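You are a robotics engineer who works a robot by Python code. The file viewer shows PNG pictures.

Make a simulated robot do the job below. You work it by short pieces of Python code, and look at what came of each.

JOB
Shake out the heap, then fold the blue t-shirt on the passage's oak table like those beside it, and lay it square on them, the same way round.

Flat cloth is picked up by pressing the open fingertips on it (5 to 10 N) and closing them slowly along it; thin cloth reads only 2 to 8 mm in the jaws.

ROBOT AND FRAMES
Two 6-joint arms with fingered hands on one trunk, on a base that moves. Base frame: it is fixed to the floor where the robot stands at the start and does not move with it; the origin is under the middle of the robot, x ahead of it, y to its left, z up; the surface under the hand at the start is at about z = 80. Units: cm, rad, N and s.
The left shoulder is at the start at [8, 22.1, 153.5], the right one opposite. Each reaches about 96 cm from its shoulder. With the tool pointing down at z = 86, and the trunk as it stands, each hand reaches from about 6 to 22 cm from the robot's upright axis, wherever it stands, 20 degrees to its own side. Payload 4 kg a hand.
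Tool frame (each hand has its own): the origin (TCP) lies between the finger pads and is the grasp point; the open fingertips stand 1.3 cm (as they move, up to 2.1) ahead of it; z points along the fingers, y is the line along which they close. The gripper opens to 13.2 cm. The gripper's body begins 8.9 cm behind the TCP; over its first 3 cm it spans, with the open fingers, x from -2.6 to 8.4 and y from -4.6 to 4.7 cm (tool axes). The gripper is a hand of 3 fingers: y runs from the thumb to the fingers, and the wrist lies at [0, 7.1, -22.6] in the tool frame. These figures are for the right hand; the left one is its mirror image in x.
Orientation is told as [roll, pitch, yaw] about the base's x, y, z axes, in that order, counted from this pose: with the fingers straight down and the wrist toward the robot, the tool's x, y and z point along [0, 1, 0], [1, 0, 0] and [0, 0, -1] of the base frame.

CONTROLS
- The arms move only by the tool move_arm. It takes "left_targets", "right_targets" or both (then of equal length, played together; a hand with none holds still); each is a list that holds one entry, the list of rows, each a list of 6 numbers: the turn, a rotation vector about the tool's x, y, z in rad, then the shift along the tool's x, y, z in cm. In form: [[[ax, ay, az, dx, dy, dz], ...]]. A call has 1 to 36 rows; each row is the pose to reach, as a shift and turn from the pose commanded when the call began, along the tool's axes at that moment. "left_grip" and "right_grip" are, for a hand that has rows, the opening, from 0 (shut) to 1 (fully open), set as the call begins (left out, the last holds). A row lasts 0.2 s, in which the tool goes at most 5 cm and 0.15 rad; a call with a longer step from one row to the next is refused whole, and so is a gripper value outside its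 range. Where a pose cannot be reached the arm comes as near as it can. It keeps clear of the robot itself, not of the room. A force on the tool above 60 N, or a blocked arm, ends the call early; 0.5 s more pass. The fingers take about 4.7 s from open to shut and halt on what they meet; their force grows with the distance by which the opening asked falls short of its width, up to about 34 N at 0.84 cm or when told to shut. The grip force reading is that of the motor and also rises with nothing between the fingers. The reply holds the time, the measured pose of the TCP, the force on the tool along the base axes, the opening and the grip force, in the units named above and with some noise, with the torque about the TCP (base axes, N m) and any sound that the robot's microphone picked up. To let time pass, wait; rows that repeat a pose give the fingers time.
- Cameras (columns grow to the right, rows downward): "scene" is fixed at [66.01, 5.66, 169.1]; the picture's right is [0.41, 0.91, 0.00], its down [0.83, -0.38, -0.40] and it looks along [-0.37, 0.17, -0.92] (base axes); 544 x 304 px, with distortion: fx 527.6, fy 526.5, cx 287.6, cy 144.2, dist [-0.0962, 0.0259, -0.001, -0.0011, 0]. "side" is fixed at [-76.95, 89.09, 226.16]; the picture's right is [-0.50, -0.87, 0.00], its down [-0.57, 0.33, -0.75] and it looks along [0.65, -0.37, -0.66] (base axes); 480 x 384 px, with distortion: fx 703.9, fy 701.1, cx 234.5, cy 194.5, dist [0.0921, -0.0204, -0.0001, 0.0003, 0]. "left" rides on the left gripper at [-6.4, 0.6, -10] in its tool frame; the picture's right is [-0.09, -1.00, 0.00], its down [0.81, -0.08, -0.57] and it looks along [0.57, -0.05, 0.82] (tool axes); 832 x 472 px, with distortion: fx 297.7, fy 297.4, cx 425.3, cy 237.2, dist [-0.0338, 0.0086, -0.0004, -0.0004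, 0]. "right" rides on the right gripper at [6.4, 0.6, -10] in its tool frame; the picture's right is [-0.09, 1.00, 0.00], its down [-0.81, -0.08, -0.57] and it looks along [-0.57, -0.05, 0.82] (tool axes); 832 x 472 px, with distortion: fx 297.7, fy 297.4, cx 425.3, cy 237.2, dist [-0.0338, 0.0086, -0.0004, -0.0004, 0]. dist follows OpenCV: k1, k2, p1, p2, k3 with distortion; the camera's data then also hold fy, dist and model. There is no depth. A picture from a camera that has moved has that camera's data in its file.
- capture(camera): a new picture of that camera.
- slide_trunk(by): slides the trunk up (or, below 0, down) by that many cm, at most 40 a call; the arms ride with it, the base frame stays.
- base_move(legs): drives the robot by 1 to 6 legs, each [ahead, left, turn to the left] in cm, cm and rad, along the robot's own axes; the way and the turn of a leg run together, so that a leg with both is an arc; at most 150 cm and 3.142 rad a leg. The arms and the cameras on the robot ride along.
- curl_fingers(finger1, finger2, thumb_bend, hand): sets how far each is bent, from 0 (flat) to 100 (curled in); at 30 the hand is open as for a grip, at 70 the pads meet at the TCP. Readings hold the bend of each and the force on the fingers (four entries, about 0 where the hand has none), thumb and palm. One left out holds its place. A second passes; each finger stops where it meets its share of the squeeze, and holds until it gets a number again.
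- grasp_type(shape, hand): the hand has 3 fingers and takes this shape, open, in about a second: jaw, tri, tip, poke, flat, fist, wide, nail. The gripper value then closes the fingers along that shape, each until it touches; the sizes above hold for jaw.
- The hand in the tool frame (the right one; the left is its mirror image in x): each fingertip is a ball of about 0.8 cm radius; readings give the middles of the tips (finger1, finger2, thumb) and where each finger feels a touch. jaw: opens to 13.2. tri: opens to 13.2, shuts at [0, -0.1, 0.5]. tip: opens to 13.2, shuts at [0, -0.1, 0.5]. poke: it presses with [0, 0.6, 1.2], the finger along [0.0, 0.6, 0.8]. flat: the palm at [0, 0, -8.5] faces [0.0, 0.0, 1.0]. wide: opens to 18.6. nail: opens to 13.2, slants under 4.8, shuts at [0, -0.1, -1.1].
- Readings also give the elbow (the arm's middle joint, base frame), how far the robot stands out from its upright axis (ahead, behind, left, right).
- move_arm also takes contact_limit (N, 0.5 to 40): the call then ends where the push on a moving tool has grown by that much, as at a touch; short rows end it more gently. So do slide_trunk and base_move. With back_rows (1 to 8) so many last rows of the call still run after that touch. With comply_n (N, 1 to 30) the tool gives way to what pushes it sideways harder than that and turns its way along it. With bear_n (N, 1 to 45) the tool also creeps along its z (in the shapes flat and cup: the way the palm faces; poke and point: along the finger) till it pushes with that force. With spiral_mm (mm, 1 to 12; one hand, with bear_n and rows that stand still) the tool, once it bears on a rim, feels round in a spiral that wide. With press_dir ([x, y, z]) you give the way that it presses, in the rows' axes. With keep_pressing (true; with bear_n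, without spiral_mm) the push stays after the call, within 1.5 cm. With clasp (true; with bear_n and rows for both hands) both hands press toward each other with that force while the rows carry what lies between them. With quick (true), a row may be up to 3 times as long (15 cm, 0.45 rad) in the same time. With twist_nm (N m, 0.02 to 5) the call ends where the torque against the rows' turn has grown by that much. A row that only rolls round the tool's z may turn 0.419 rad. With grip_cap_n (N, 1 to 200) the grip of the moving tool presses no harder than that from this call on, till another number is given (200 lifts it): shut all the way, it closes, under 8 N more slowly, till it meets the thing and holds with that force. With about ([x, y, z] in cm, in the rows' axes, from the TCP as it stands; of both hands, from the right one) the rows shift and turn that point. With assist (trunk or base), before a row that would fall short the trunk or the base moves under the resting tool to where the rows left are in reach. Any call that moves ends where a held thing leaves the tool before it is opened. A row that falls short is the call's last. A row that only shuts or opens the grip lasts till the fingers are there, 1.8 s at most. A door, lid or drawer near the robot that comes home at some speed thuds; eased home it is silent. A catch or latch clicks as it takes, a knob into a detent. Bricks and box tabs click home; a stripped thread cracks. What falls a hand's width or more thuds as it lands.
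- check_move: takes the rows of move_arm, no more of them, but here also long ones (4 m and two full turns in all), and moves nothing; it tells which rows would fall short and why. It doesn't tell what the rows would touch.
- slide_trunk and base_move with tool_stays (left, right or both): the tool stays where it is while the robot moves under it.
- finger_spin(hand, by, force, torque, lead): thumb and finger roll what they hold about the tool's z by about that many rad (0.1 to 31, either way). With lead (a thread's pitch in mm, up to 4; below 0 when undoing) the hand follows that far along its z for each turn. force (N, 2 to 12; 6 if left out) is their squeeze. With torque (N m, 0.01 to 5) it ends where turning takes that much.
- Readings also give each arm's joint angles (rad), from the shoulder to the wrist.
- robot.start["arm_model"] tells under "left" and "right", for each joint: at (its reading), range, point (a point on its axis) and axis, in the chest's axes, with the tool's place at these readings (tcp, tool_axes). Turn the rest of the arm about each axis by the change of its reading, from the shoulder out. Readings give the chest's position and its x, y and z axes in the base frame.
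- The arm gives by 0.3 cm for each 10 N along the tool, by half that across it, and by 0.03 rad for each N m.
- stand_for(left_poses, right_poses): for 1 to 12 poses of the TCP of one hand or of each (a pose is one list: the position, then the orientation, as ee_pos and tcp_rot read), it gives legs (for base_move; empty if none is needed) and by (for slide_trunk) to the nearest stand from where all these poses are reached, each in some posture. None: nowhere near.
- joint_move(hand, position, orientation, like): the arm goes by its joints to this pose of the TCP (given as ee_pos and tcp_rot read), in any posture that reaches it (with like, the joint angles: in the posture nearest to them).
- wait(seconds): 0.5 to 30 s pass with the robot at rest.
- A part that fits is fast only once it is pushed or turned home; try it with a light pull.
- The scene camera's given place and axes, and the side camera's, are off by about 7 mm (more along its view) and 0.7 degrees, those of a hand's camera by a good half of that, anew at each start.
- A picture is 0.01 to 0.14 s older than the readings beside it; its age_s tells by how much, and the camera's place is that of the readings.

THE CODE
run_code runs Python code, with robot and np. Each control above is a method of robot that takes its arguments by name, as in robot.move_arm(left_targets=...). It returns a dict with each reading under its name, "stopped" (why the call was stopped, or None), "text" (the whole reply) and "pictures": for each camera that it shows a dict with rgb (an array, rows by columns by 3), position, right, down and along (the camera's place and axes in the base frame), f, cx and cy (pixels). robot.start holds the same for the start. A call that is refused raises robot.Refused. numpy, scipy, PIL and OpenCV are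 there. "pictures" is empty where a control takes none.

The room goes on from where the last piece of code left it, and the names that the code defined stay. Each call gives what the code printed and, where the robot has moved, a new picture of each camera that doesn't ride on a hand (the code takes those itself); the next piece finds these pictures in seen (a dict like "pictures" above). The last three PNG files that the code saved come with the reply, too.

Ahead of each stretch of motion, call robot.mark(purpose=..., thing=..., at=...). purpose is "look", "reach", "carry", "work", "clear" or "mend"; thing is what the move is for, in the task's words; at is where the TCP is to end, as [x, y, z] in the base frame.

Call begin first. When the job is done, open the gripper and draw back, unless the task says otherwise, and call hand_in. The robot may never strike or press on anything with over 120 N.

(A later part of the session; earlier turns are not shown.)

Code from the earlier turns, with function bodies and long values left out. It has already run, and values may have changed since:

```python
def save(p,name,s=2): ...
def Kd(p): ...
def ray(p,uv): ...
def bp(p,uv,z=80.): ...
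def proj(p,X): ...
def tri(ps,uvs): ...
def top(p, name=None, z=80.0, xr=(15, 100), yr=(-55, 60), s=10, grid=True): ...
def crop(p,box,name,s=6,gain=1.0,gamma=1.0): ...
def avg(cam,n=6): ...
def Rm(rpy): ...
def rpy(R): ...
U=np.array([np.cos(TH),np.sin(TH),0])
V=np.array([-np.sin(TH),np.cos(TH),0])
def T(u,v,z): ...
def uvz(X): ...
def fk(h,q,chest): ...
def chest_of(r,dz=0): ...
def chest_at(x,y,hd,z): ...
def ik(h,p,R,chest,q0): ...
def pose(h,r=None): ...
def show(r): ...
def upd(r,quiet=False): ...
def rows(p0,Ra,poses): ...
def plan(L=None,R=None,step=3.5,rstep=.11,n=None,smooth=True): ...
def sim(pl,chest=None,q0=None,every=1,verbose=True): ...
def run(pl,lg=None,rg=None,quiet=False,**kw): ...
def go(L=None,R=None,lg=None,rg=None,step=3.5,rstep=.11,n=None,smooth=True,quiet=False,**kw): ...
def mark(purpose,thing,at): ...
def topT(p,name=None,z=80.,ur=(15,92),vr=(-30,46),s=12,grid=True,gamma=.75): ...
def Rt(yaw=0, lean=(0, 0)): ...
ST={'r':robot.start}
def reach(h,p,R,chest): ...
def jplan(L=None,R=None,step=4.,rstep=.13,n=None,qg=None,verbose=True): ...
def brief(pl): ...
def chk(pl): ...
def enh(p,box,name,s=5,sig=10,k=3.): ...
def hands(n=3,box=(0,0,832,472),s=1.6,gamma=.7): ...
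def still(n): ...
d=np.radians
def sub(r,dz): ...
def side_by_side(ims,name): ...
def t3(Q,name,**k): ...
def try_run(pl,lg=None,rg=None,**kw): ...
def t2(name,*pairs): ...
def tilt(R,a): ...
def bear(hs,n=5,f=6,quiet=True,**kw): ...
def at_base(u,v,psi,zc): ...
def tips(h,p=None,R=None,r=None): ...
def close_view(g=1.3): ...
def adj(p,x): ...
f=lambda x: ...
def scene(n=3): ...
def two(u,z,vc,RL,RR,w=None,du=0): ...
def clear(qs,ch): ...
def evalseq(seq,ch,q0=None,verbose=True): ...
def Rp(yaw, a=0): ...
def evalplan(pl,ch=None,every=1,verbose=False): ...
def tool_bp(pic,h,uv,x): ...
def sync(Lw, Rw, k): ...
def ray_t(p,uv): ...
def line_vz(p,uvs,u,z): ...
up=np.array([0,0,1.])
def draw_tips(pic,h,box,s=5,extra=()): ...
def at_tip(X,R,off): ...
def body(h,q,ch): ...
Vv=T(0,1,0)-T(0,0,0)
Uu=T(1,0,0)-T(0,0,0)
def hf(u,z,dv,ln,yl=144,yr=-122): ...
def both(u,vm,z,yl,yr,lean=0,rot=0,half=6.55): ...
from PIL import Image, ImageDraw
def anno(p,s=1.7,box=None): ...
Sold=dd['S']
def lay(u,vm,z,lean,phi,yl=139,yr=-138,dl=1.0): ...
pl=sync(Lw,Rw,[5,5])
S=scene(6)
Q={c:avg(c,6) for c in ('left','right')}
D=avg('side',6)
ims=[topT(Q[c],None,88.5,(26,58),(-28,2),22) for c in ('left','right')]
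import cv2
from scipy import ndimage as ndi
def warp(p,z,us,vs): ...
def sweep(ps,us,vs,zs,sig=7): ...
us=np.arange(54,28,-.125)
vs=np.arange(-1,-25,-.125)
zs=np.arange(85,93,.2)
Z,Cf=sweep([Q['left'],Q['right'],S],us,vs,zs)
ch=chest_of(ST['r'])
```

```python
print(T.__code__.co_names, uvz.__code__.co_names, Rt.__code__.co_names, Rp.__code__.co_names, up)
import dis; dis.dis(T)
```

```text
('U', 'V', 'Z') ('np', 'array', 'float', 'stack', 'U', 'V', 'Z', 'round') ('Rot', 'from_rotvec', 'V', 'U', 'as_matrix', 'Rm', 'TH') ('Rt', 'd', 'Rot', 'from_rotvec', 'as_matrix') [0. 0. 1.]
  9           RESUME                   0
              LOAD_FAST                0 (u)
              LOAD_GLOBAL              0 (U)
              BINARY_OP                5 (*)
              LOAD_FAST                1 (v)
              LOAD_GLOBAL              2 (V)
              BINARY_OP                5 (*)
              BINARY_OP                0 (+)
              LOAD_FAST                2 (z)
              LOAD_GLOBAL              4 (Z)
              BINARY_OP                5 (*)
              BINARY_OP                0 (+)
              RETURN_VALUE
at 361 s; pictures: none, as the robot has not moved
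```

```python
Zmap0=Z; Z=np.array([0,0,1.])
import types
used=set()
for k,f_ in list(globals().items()):
    if isinstance(f_,types.FunctionType) and f_.__globals__ is globals():
        used|=set(f_.__code__.co_names)
print([n for n in ('us','vs','zs','Cf','W','H_','W_','dd','sh','So','rot','path','ch','ch2','a','b','i','j','p','k','n','X','S','D','Q','ims','sweep','warp','both','lay','anno','good','allp','eL','eR','seq','o','c','h','r','v','u','z','uv') if n in used])
print(U,V,Uu,Vv,[np.round(uvz(pose(h)[0]),1) for h in ('left','right')])
for yl,al,yr,ar in ((120,-.3,-95,-.2),(120,-.2,-95,-.3),(140,-.3,-100,-.2),(140,-.15,-100,-.3),(150,-.2,-110,-.2),(130,-.35,-90,-.3)):
    print(yl,al,yr,ar,end=' ')
    evalseq([{'left':(T(37,-10,88),Rp(yl,al)),'right':(T(47,-15.2,91),Rp(yr,ar))}],ch)
```

```text
['W', 'path', 'warp', 'both']
[0.96455742 0.26387305 0.        ] [-0.26387305  0.96455742  0.        ] [0.96455742 0.26387305 0.        ] [-0.26387305  0.96455742  0.        ] [array([52.9, -3. , 99. ]), array([ 50.9, -22. ,  99. ])]
120 -0.3 -95 -0.2 {'l': 0.0, 'r': 0.0} {'arms': 5.1, 'wall': 36.9, 'stack': 0.2, 'table': 14.7} [-0.45  0.1   1.84  0.19 -1.21  2.43] [-0.18  0.67  1.07  0.72 -1.68  2.02]
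120 -0.2 -95 -0.3 {'l': 0.0, 'r': 0.0} {'arms': 5.0, 'wall': 36.1, 'stack': 0.3, 'table': 15.0} [-0.41  0.13  1.81  0.28 -1.27  2.44] [-0.17  0.75  0.91  0.75 -1.69  2.03]
140 -0.3 -100 -0.2 {'l': 0.0, 'r': 0.0} {'arms': 3.5, 'wall': 38.0, 'stack': 0.2, 'table': 14.7} [-0.53  0.13  1.8  -0.12 -1.18  2.86] [-0.18  0.65  1.11  0.72 -1.64  2.09]
140 -0.15 -100 -0.3 {'l': 0.0, 'r': 0.0} {'arms': 3.5, 'wall': 37.0, 'stack': 0.3, 'table': 15.1} [-0.45  0.15  1.79  0.05 -1.23  2.84] [-0.16  0.72  0.97  0.75 -1.66  2.1 ]
150 -0.2 -110 -0.2 {'l': 0.76, 'r': 0.0} {'arms': 3.2, 'wall': 37.6, 'stack': 0.3, 'table': 15.0} [-0.5   0.16  1.78 -0.11 -1.23  3.  ] [-0.17  0.6   1.2   0.68 -1.55  2.24]
130 -0.35 -90 -0.3 {'l': 0.0, 'r': 0.0} {'arms': 3.8, 'wall': 38.0, 'stack': 0.1, 'table': 14.5} [-0.52  0.1   1.83 -0.02 -1.15  2.66] [-0.18  0.78  0.86  0.75 -1.73  1.95]
at 361 s; pictures: none, as the robot has not moved
```

```python
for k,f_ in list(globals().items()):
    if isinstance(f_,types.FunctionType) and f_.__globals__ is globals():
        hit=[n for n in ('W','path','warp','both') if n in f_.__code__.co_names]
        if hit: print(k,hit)
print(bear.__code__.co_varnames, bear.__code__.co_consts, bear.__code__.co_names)
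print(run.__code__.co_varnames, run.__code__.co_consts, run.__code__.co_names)
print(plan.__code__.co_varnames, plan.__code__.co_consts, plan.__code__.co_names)
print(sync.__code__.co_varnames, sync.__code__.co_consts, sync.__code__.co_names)
print(type(pl), [ (k,type(v),len(v)) for k,v in pl.items()] if isinstance(pl,dict) else pl)
```

```text
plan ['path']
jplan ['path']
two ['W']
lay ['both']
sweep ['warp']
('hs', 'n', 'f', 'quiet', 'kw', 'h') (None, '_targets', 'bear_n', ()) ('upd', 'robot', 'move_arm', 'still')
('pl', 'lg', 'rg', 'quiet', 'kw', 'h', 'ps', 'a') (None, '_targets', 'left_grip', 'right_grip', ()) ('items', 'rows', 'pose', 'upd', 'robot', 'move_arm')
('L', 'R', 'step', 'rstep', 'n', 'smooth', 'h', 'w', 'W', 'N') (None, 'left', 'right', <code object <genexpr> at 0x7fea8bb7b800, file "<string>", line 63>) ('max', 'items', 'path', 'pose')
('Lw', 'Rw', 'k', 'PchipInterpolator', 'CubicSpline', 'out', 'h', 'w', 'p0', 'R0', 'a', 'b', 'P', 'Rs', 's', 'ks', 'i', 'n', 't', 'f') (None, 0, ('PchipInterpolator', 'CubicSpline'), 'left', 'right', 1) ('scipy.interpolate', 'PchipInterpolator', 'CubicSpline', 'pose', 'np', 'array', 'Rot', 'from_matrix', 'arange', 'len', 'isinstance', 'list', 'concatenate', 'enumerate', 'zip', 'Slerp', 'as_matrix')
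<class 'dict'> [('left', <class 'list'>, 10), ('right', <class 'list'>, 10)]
at 361 s; pictures: none, as the robot has not moved
```

```python
RLh=Rp(120,-.26); RRh=Rp(-95,-.22)
Lw=[(T(43,-5,98),Rp(130,-.05)),(T(37,-10,93.5),RLh)]
Rw=[(T(49.5,-20.5,97.5),Rp(-117,-.15)),(T(47.6,-15.3,93.8),RRh)]
pl=sync(Lw,Rw,[6,6])
evalplan(pl); print(chk(pl)['text'][:40])
```

```text
rows 12 ikerr 0.00 {'arms': 4.7, 'wall': 29.5, 'stack': 5.7, 'table': 18.8} q [-0.44  0.16  1.93  0.22 -1.39  2.47] [-0.17  0.72  1.07  0.74 -1.73  2.06]
every row is in reach
every row is in reach
left fingertips at
at 361 s; pictures: scene, side
```

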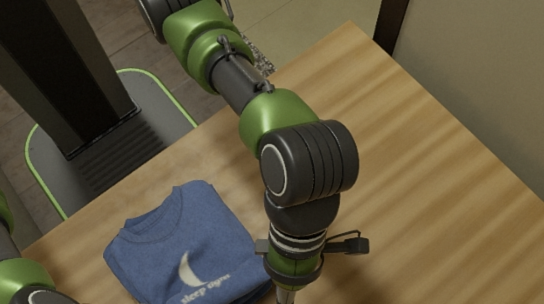

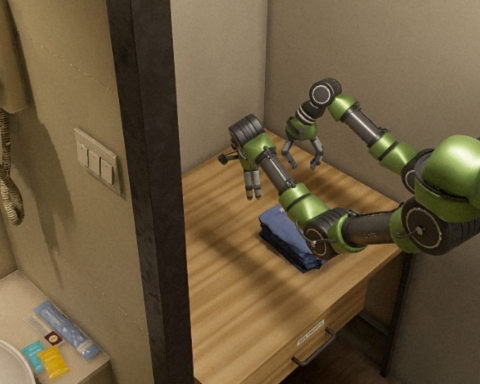

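```python
mark('reach','blue t-shirt',T(37,-10,93.5))
r=run(pl,.45,.45,quiet=True)
pl=sync([(T(37,-10,88.3),RLh)],[pose('right')],8); pl.pop('right')
mark('work','blue t-shirt',T(37,-10,88.5))
r=run(pl,contact_limit=4)
for h in ('left','right'): print(h,tips(h).tolist())
hands(3,s=1.6)
```

```text
left pos [38.39, 0.19, 88.6] uvz [37.1 -9.9 88.6] rot [-0.258, -0.005, 2.36] F [-2.0, 1.2, 3.7] gap 5.94 gF 0.0 q [-0.44  0.12  0.    1.85  0.22 -1.26  2.44]
right pos [49.96, -2.16, 93.82] uvz [ 47.6 -15.3  93.8] rot [-0.218, 0.002, -1.396] F [0.0, -1.0, 0.0] gap 5.91 gF 0.0 q [-0.17  0.7   0.    1.11  0.74 -1.73  2.07]
t 367.8 stopped stopped in row 8 (left hand): the force on the tool changed by as much as was asked; the commanded pose now lies on the row's line, as far along as the tool got chest [-12.85, -15.44, 137.91] [-13.18, -15.42, 0.275]
  > left joints allow a turn about the tool's z of: [1.222, -0.349]
  > stopped in row 8 (left hand): the force on the tool changed by as much as was asked; the commanded pose now lies on the row's line, as far along as the tool got
left [[36.3, -6.0, 88.5], [34.3, -7.2, 87.8], [39.2, -13.3, 88.2]]
right [[48.3, -19.1, 93.1], [46.0, -18.9, 93.5], [47.9, -11.4, 93.4]]
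at 368 s; pictures: scene, side, a.png, b.png
```

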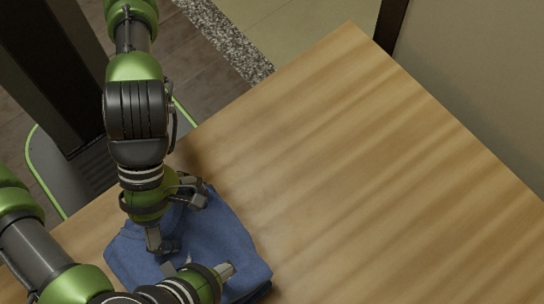

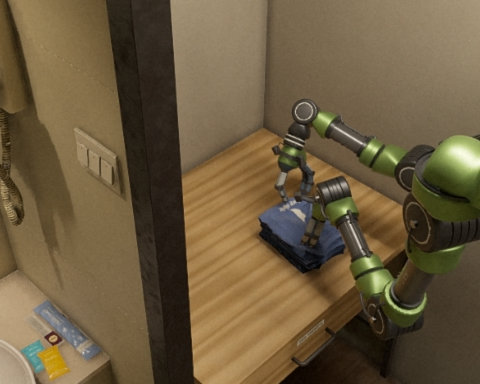

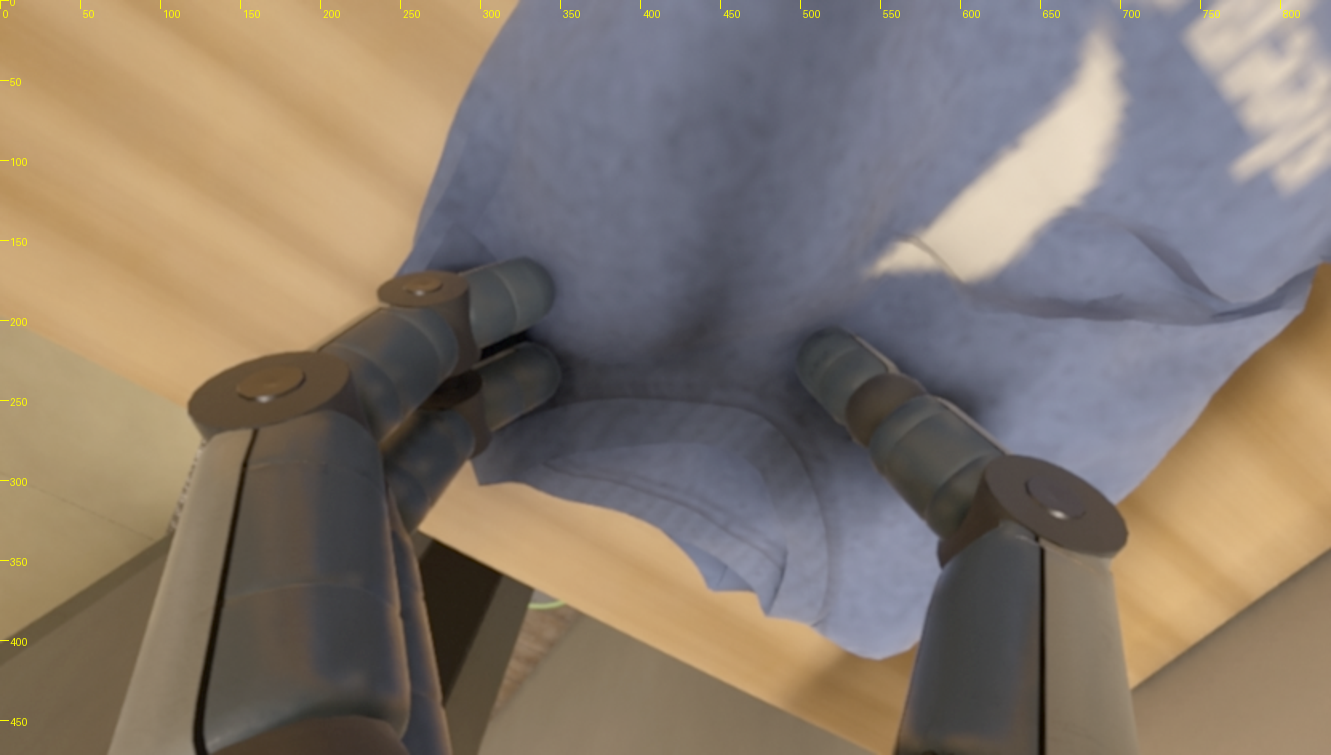

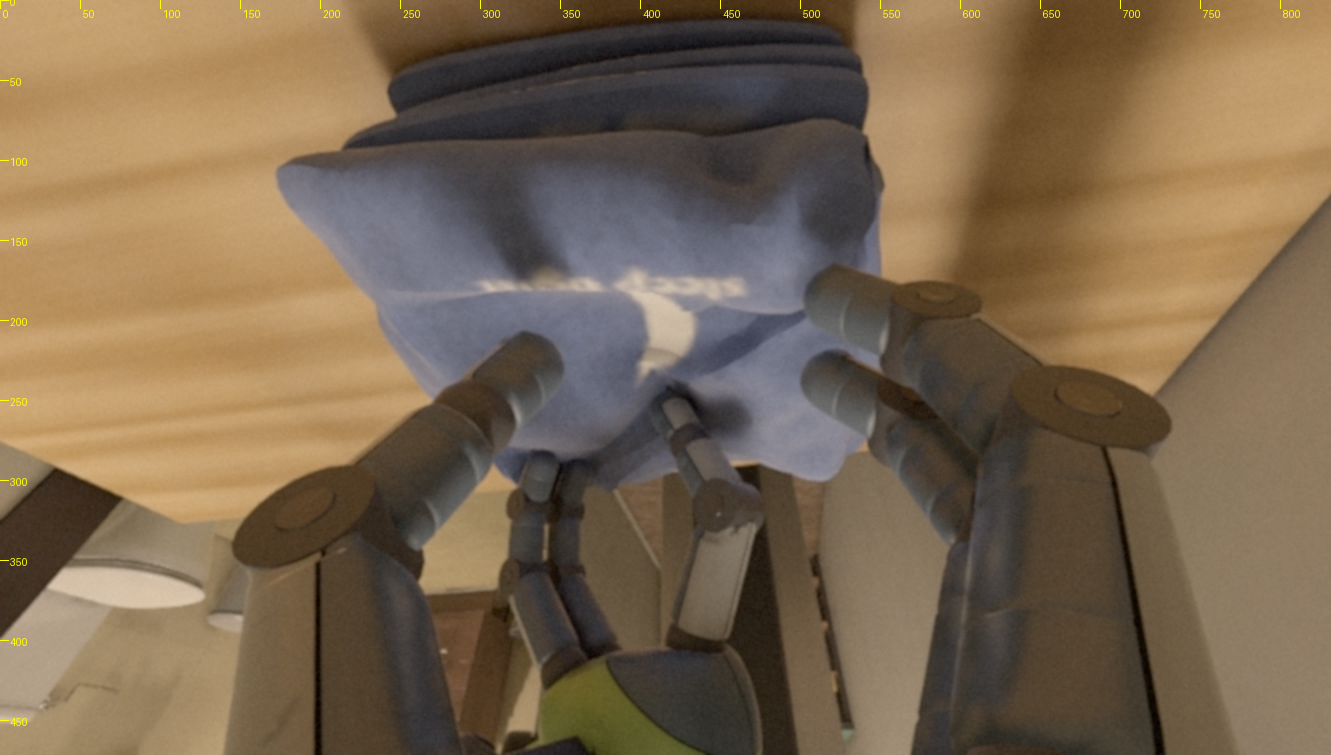

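```python
Rw=[(T(47.6,-14.8,91.9),RRh),(T(48.3,-14.8,90.6),RRh),(T(49.8,-14.9,89.7),RRh)]
pl=sync([pose('left')]*3,Rw,[3,3,5]); pl.pop('left')
mark('work','blue t-shirt',Rw[-1][0])
r=run(pl,contact_limit=6)
for h in ('left','right'): print(h,tips(h).tolist())
hands(3,s=1.6)
```

```text
left pos [38.37, 0.23, 88.65] uvz [37.1 -9.9 88.6] rot [-0.26, 0.0, 2.361] F [-1.6, 0.6, 4.5] gap 5.94 gF 0.0 q [-0.44  0.11  0.    1.85  0.22 -1.25  2.44]
right pos [51.93, -1.27, 89.72] uvz [ 49.8 -14.9  89.7] rot [-0.218, 0.002, -1.396] F [-1.7, -0.5, 0.3] gap 5.91 gF 0.1 q [-0.17  0.78  0.    0.84  0.73 -1.6   1.95]
t 370.9 stopped None chest [-12.88, -15.44, 137.91] [-13.18, -15.41, 0.275]
  > right joints allow a turn about the tool's z of: [1.047, -0.349]
left [[36.3, -5.9, 88.5], [34.3, -7.1, 87.8], [39.2, -13.3, 88.3]]
right [[50.4, -18.7, 89.0], [48.1, -18.5, 89.4], [50.1, -11.0, 89.3]]
at 371 s; pictures: scene, side, a.png, b.png
```

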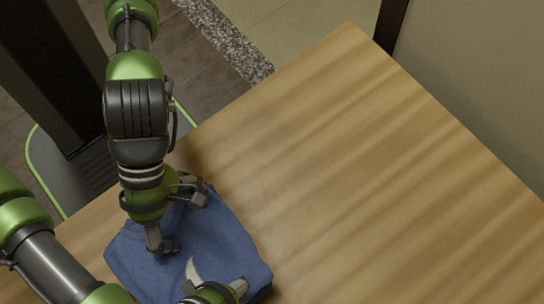

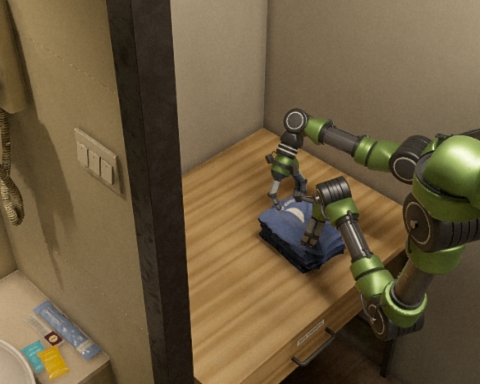

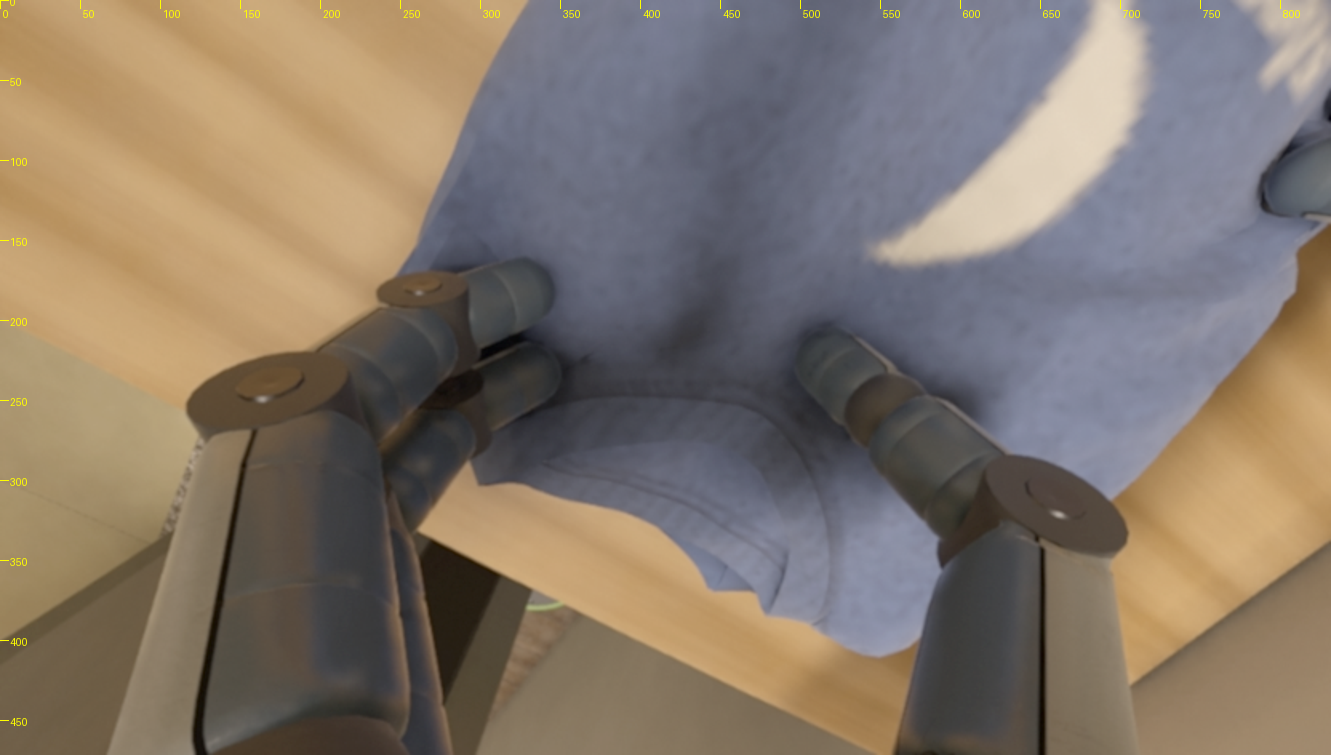

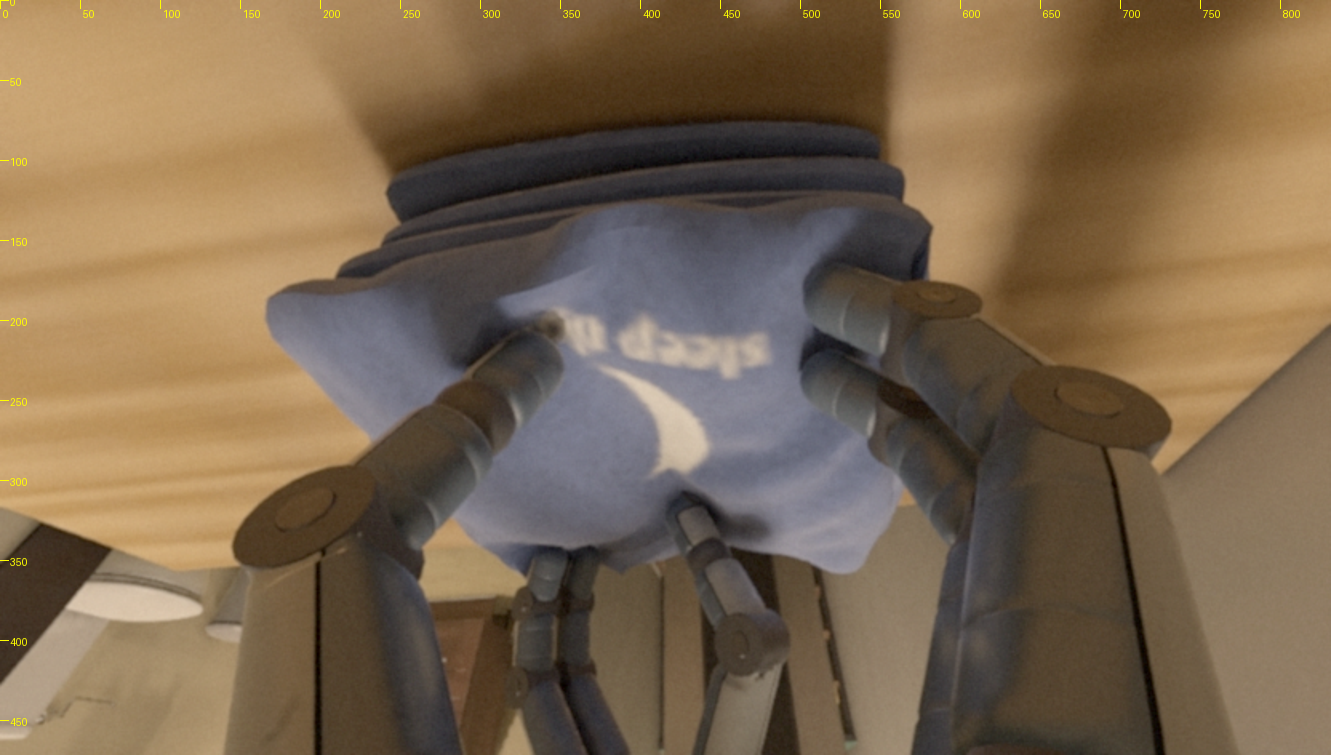

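```python
pl=sync([pose('left')],[(T(50.0,-14.9,88.0),RRh)],4); pl.pop('left')
mark('work','blue t-shirt',T(50,-14.9,88.2))
r=run(pl,contact_limit=4)
print(tips('right').tolist())
pR,_=pose('right'); q=uvz(pR)
pl=sync([pose('left')]*2,[(T(q[0]+.2,q[1],90.5),RRh),(T(q[0]+.5,q[1],94.5),RRh)],[4,4]); pl.pop('left')
mark('clear','blue t-shirt',T(50.5,-14.9,94.5))
r=run(pl)
hands(3,s=1.6)
```

```text
left pos [38.39, 0.23, 88.68] uvz [37.1 -9.9 88.7] rot [-0.26, 0.0, 2.361] F [-1.4, 0.2, 4.5] gap 5.91 gF 0.0 q [-0.44  0.11  0.    1.85  0.22 -1.25  2.44]
right pos [52.1, -1.19, 88.74] uvz [ 49.9 -14.9  88.7] rot [-0.22, 0.0, -1.386] F [-1.5, -0.5, 2.2] gap 5.96 gF 0.1 q [-0.17  0.8   0.    0.78  0.73 -1.57  1.91]
t 372.4 stopped stopped in row 4 (right hand): the force on the tool changed by as much as was asked; the commanded pose now lies on the row's line, as far along as the tool got chest [-12.88, -15.44, 137.91] [-13.18, -15.41, 0.275]
  > right joints allow a turn about the tool's z of: [1.047, -0.349]
  > stopped in row 4 (right hand): the force on the tool changed by as much as was asked; the commanded pose now lies on the row's line, as far along as the tool got
[[50.6, -18.7, 88.0], [48.3, -18.5, 88.5], [50.2, -11.0, 88.3]]
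left pos [38.39, 0.23, 88.66] uvz [37.1 -9.9 88.7] rot [-0.26, 0.0, 2.361] F [-1.1, 0.3, 3.9] gap 5.88 gF 0.2 q [-0.44  0.11  0.    1.85  0.22 -1.25  2.44]
right pos [52.55, -1.04, 94.45] uvz [ 50.4 -14.9  94.4] rot [-0.22, 0.002, -1.394] F [-1.0, -0.7, -0.5] gap 5.96 gF 0.1 q [-0.17  0.81  0.    0.93  0.73 -1.69  2.02]
t 374.6 stopped None chest [-12.84, -15.43, 137.91] [-13.17, -15.41, 0.275]
  > right joints allow a turn about the tool's z of: [1.047, -0.524]
at 375 s; pictures: scene, side, a.png, b.png
```

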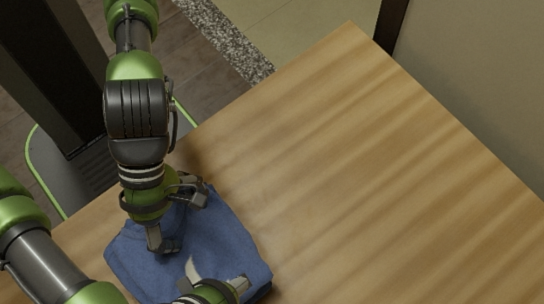

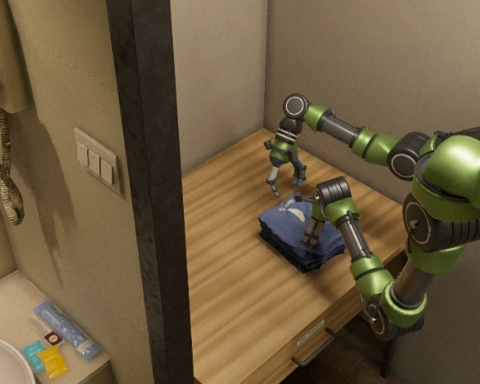

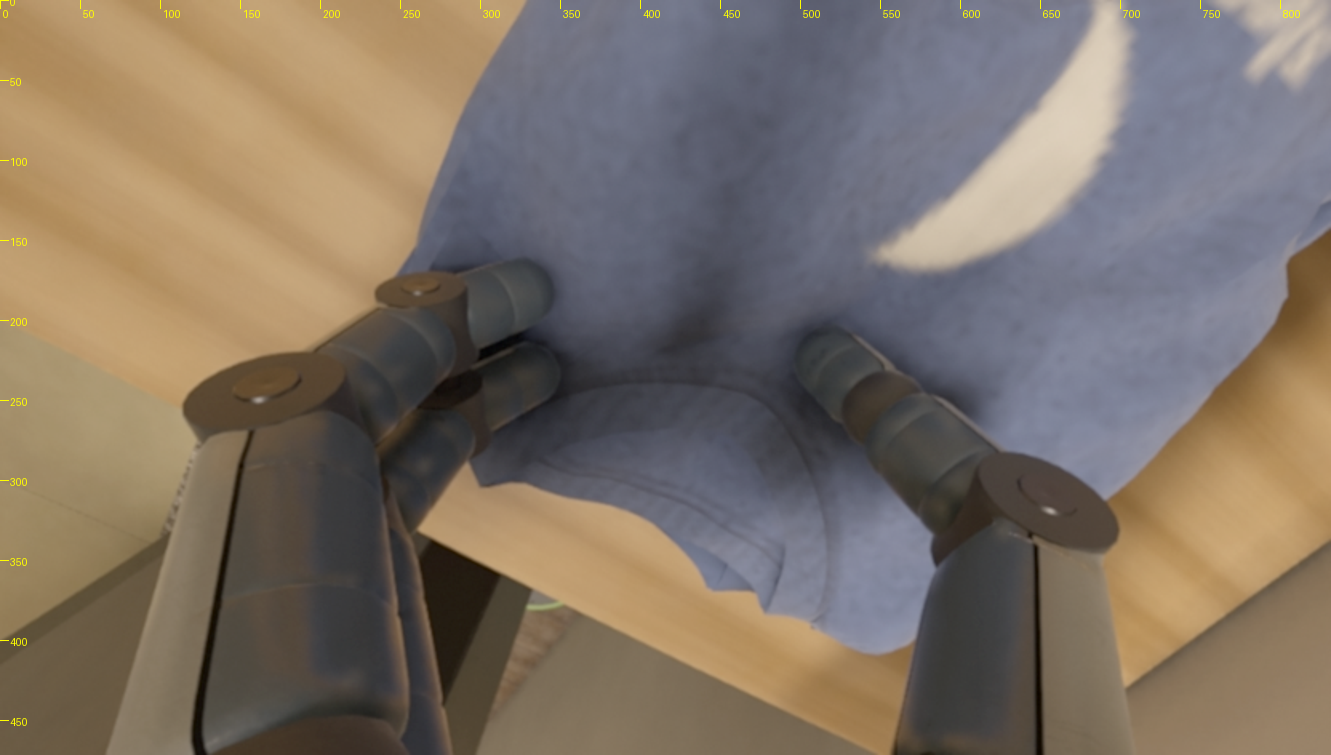

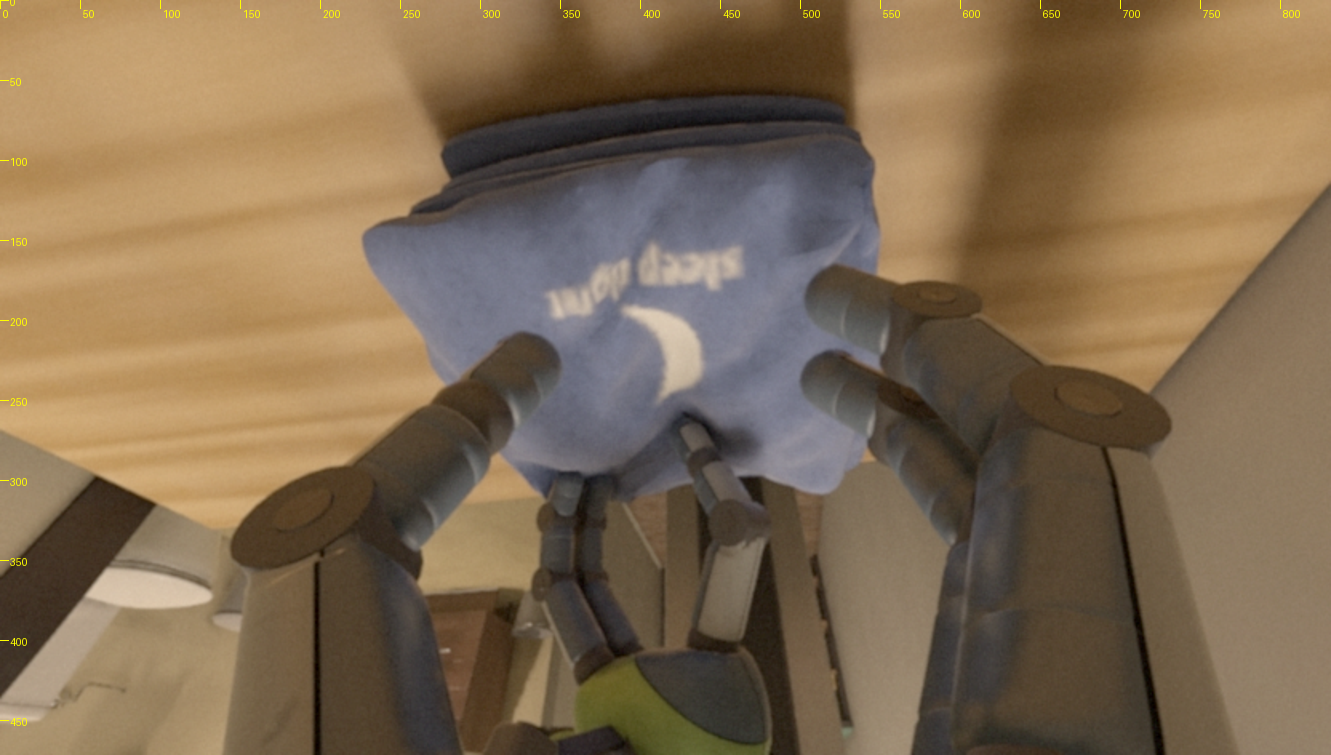

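```python
pL,RL=pose('left'); pR,RR=pose('right')
Lw=[(pL+up*4,RL),(T(40,5,104),Rp(115,-.05))]
Rw=[(T(50.4,-16,97),RR),(T(46,-25,105),Rp(-95,0))]
pl=sync(Lw,Rw,[5,8])
evalplan(pl)
mark('clear','blue t-shirt',Lw[-1][0])
r=run(pl,.8,.8)
hands(4,s=1.6)
```

```text
rows 13 ikerr 0.00 {'arms': 5.5, 'wall': 25.1, 'stack': 1.1, 'table': 15.7} q [ 0.01  0.4   1.95  0.65 -1.91  2.34] [-0.03  0.62  1.61  0.77 -1.99  2.1 ]
left pos [37.26, 15.3, 103.95] uvz [ 40.    4.9 104. ] rot [-0.051, 0.003, 2.278] F [-1.0, 1.1, 2.0] gap 10.58 gF 0.0 q [ 0.    0.39  0.    1.98  0.65 -1.91  2.35]
right pos [50.92, -11.97, 105.01] uvz [ 46. -25. 105.] rot [-0.007, -0.003, -1.391] F [-0.4, 0.1, -0.1] gap 10.53 gF 0.0 q [-0.02  0.62  0.    1.63  0.78 -2.    2.12]
t 378.6 stopped None chest [-12.81, -15.4, 137.91] [-13.18, -15.41, 0.275]
  > left joints allow a turn about the tool's z of: [0.175, -0.873]
  > right joints allow a turn about the tool's z of: [1.047, 0.0]
at 379 s; pictures: scene, side, a.png, b.png
```

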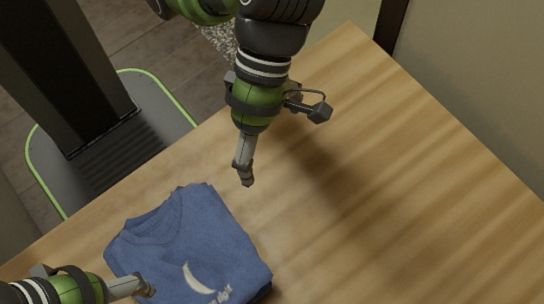

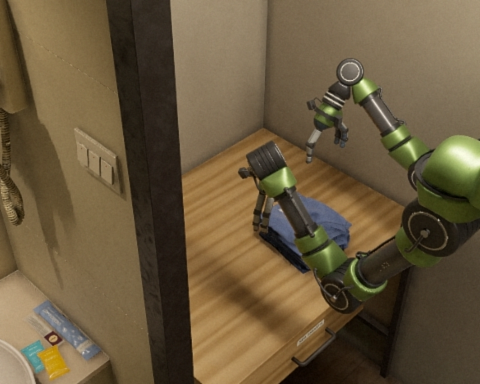

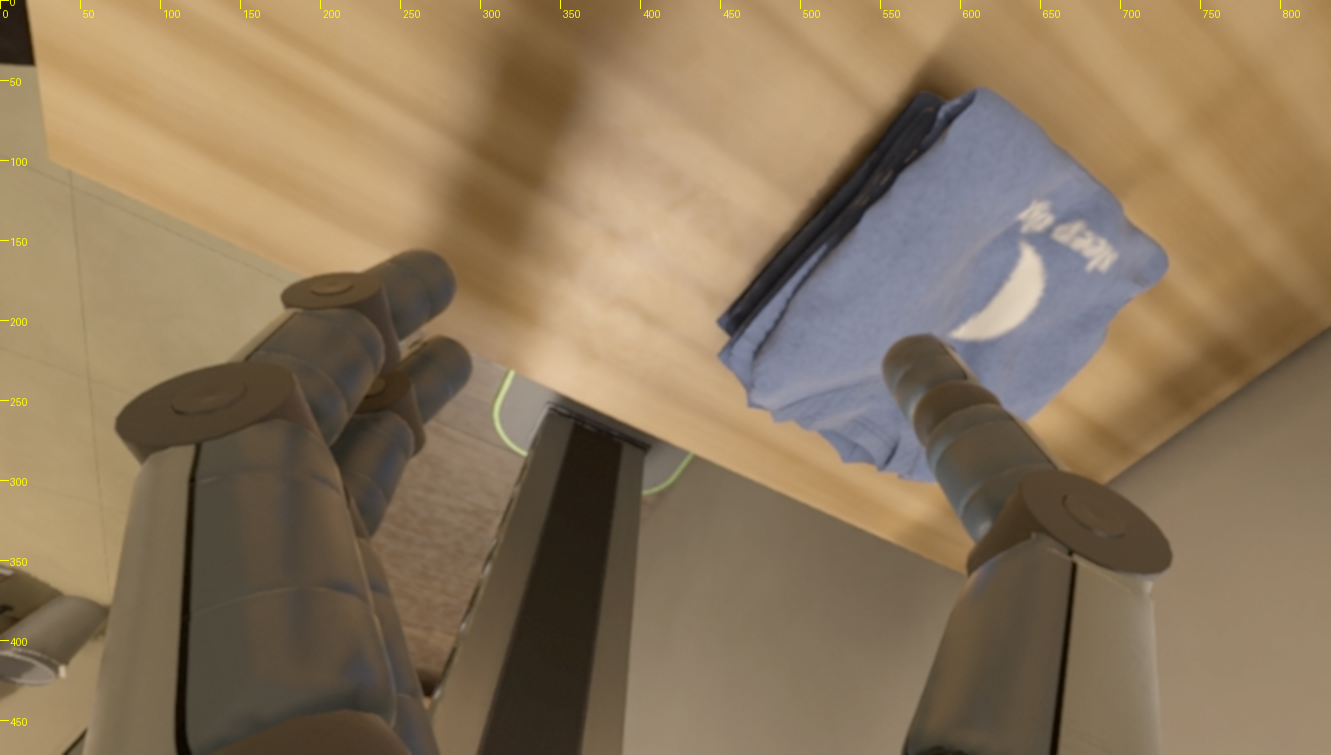

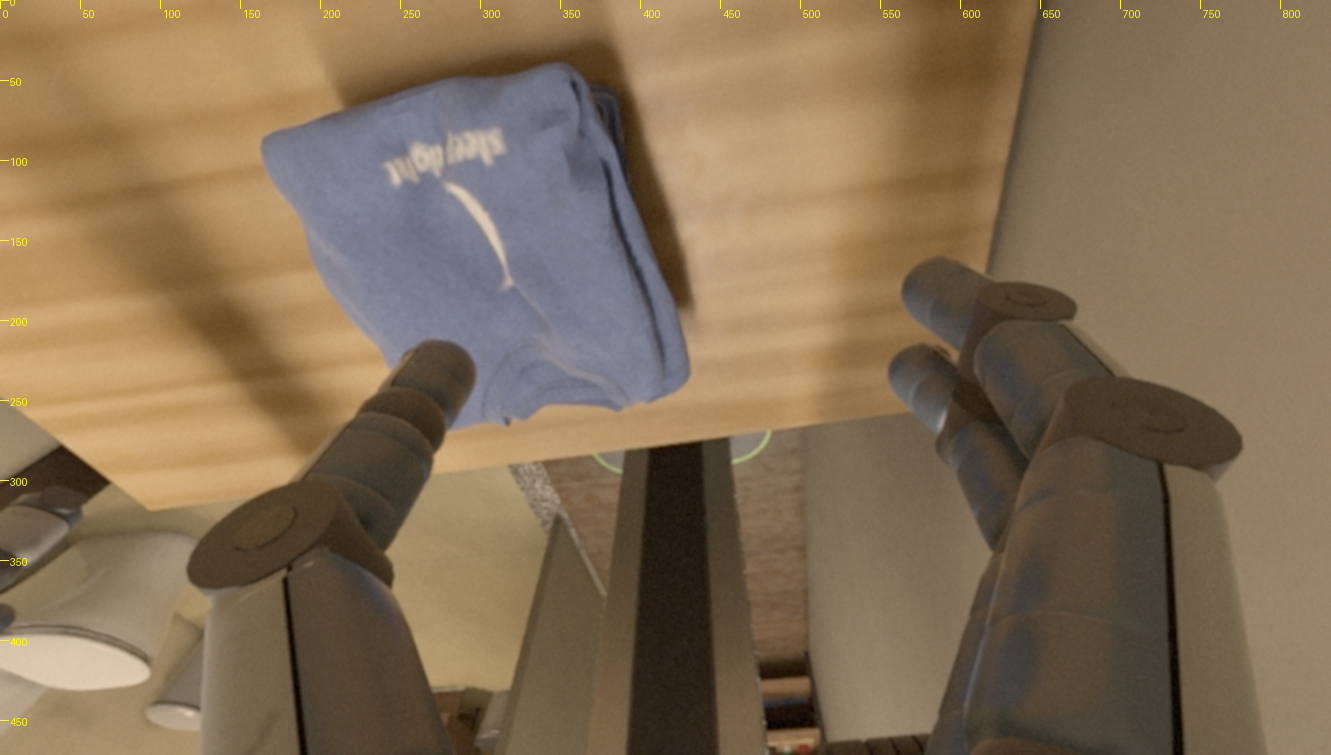

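```python
S=scene(6); Q={c:avg(c,6) for c in ('left','right')}; D=avg('side',6)
crop(Q['left'],(430,30,750,320),'a.png',4,1.0,.85)
crop(Q['right'],(150,20,450,290),'b.png',4,1.0,.85)
ims=[topT(Sold,None,85.3,(26,57),(-27,0),16)]+[topT(p,None,89,(26,57),(-27,0),16) for p in (S,Q['left'],Q['right'])]
side_by_side(ims,'c.png')
Zm,Cf=sweep([Q['left'],Q['right'],S],us,vs,zs)
print('     ',' '.join(f'{v:5.0f}' for v in vs[16::16]))
for i in range(16,len(us),12):
    print(f'{us[i]:5.1f}',' '.join((f'{Zm[i,j]:5.1f}' if Cf[i,j]>.5 else '    .') for j in range(16,len(vs),16)))
t3(Q,'moon tip',left=(594,210),right=(318,181))
t3(Q,'moon end',left=(638,151),right=(278,114))
t3(Q,'text R',left=(693,166),right=(312,90))
t3(Q,'far L',left=(613,55),right=(164,90))
t3(Q,'far R',left=(730,164),right=(355,42))
```

```text
-3    -5    -7    -9   -11   -13   -15   -17   -19   -21   -23
 52.0     .     .  89.2  88.4     .  88.0  88.4     .     .     .     .
 50.5     .     .  89.6  89.2  89.2  88.0  89.2  89.2     .     .     .
 49.0     .     .  89.6  89.2  89.2  88.2  89.2  89.4     .     .     .
 47.5     .     .     .  89.2  88.4  88.2  89.2     .     .     .     .
 46.0     .     .     .     .  89.0  88.4  89.6     .  90.6     .     .
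 44.5     .     .  92.0     .  88.8  89.0  89.6     .     .     .     .
 43.0     .  88.8  90.6     .  88.4  89.0     .     .     .     .     .
 41.5     .  88.4  90.4     .     .  89.0     .     .  90.6     .     .
 40.0     .     .  89.6     .     .     .     .     .     .     .     .
 38.5     .     .     .     .     .     .     .     .     .     .     .
 37.0     .     .     .     .     .     .     .     .     .  90.2     .
 35.5     .  88.0     .     .     .     .     .     .     .  90.6     .
 34.0     .  88.4  87.6     .     .     .     .  88.2     .     .     .
 32.5     .     .  87.4  87.8     .     .     .     .     .     .     .
 31.0     .     .     .     .     .     .  86.4     .     .     .     .
 29.5     .     .     .     .     .     .     .     .     .     .     .
moon tip [ 42.1 -13.6  88. ] [0.07, 0.07]
moon end [ 48.6 -12.5  87.9] [0.09, 0.09]
text R [ 50.  -16.7  89.4] [0.04, 0.04]
far L [52.3 -4.4 88.5] [0.02, 0.02]
far R [ 52.3 -20.8  88.2] [0.18, 0.18]
at 379 s; pictures: a.png, b.png, c.png
```

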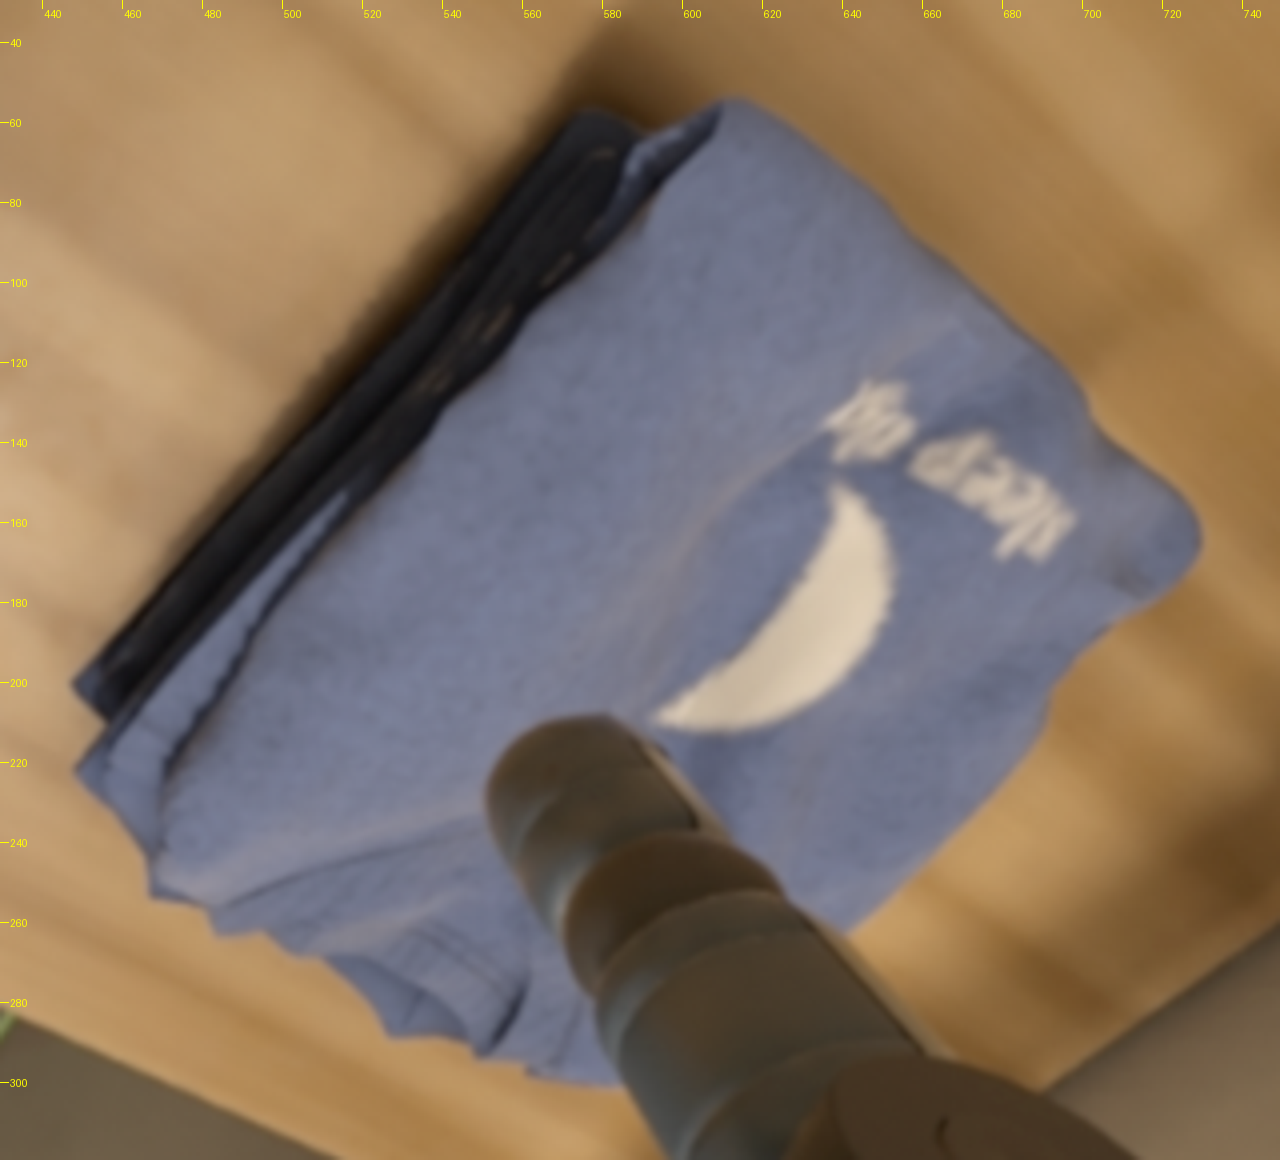

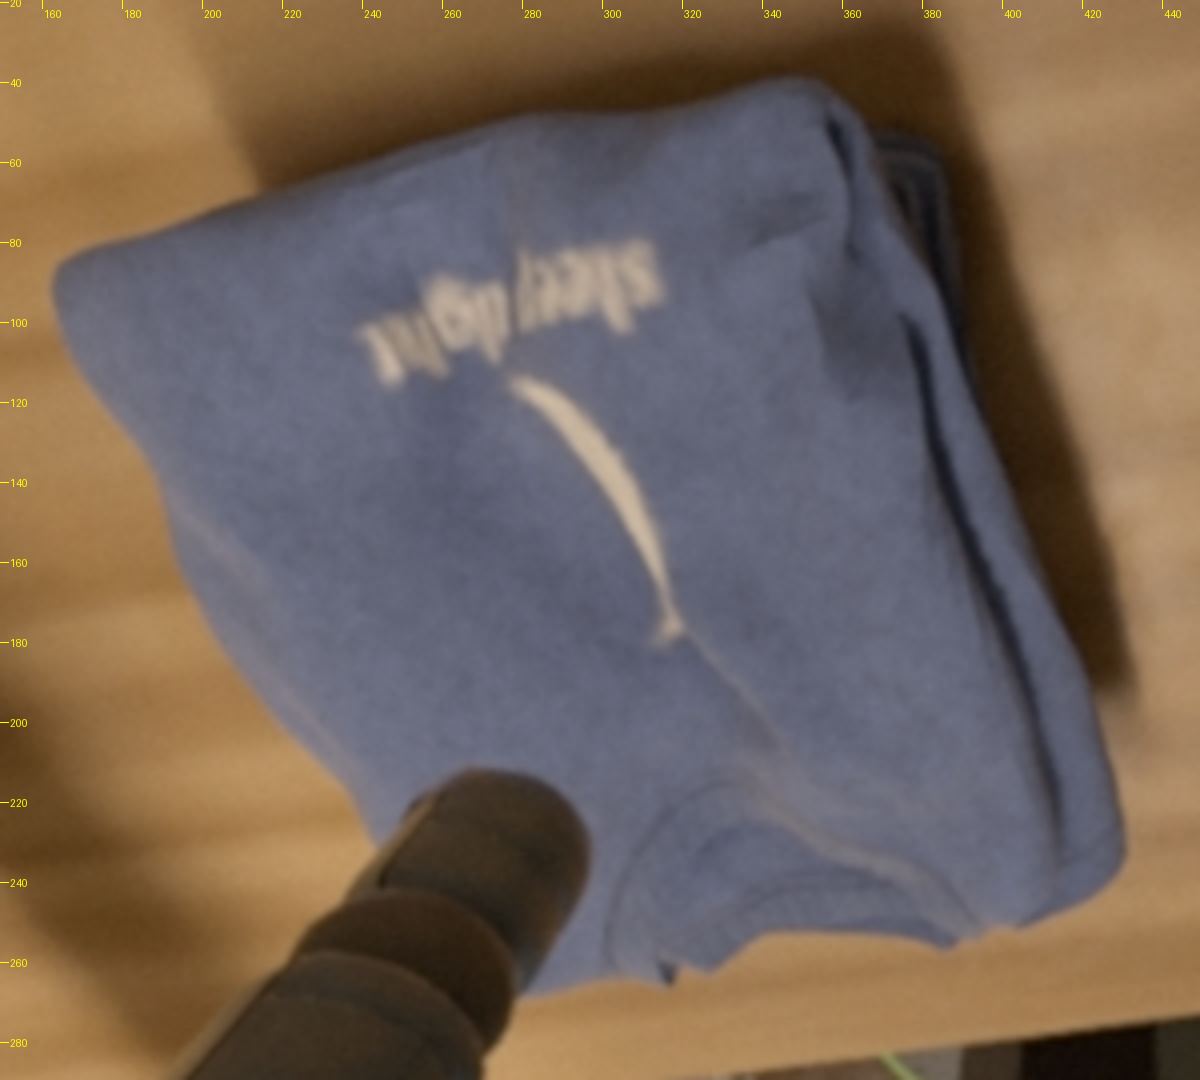

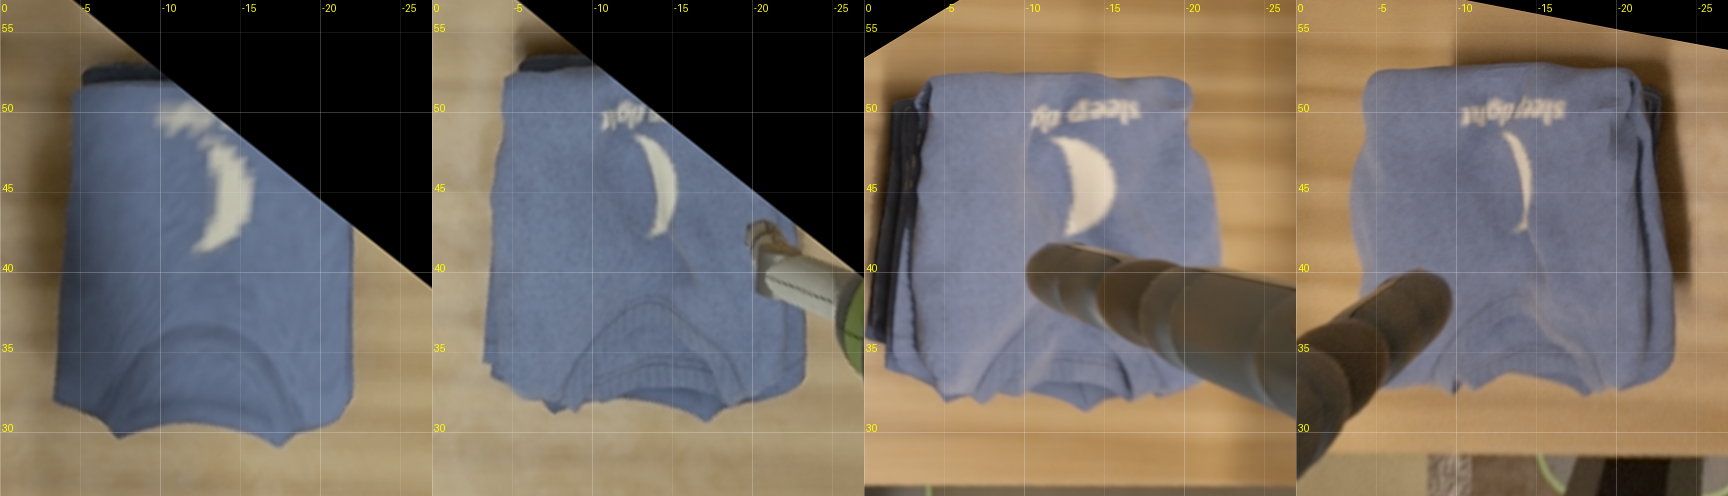

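```python
Lw=[(T(31,10,113),Rt(d(115),(.25,0)))]
Rw=[(T(34,-27,113),Rt(d(-100),(.32,0)))]
pl=sync(Lw,Rw,7)
evalplan(pl)
c_=chk(pl)['text']; print(c_[:120])
if c_.startswith('every row'):
    mark('clear','blue t-shirt',Lw[-1][0])
    r=run(pl,1,1)
S=scene(6); D=avg('side',6)
S00=robot.start['pictures']['scene']
def cr(p,b,s): 
    im=Image.fromarray(p['rgb'].astype(np.uint8)).crop(b); return im.resize((im.width*s,im.height*s),Image.BICUBIC)
side_by_side([cr(Sold,(90,160,300,304),4),cr(S,(90,160,300,304),4)],'a.png')
side_by_side([cr(S00,(0,0,544,304),1),cr(S,(0,0,544,304),1)],'b.png')
side_by_side([cr(robot.start['pictures']['side'],(0,0,480,384),2),cr(D,(0,0,480,384),2)],'c.png')
```

```text
rows 7 ikerr 1.59 {'arms': 18.9, 'wall': 19.6, 'stack': 18.6, 'table': 19.7} q [ 0.2   0.28  2.45  0.86 -2.01  2.41] [ 0.03  0.32  2.37  0.82 -2.01  2.24]
left hand would fall short: row 5, 6, 7 (row 5: joint 5 at its end (1 is at the shoulder); short by 2.1 cm and 0.017 rad; the last pose is in reach with the trunk moved by 5.0 cm; with assist the robot looks for a place from which the rows are in reach)
right hand would fall short: row 2, 3, 4, 5, 6, 7 (row 2: joint 5 at its end (1 is at the shoulder); short by 2.2 cm and 0.052 rad; the last pose is in reach with the trunk moved by 5.0 cm; with assist the robot looks for a place from which the rows are in reach)
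left hand would fall short: row 5, 6, 7 (row 5: joint 5 at its end (1 is at the shoulder); short by 2.1 cm and 0.017 rad
at 379 s; pictures: scene, side, a.png, b.png, c.png
```

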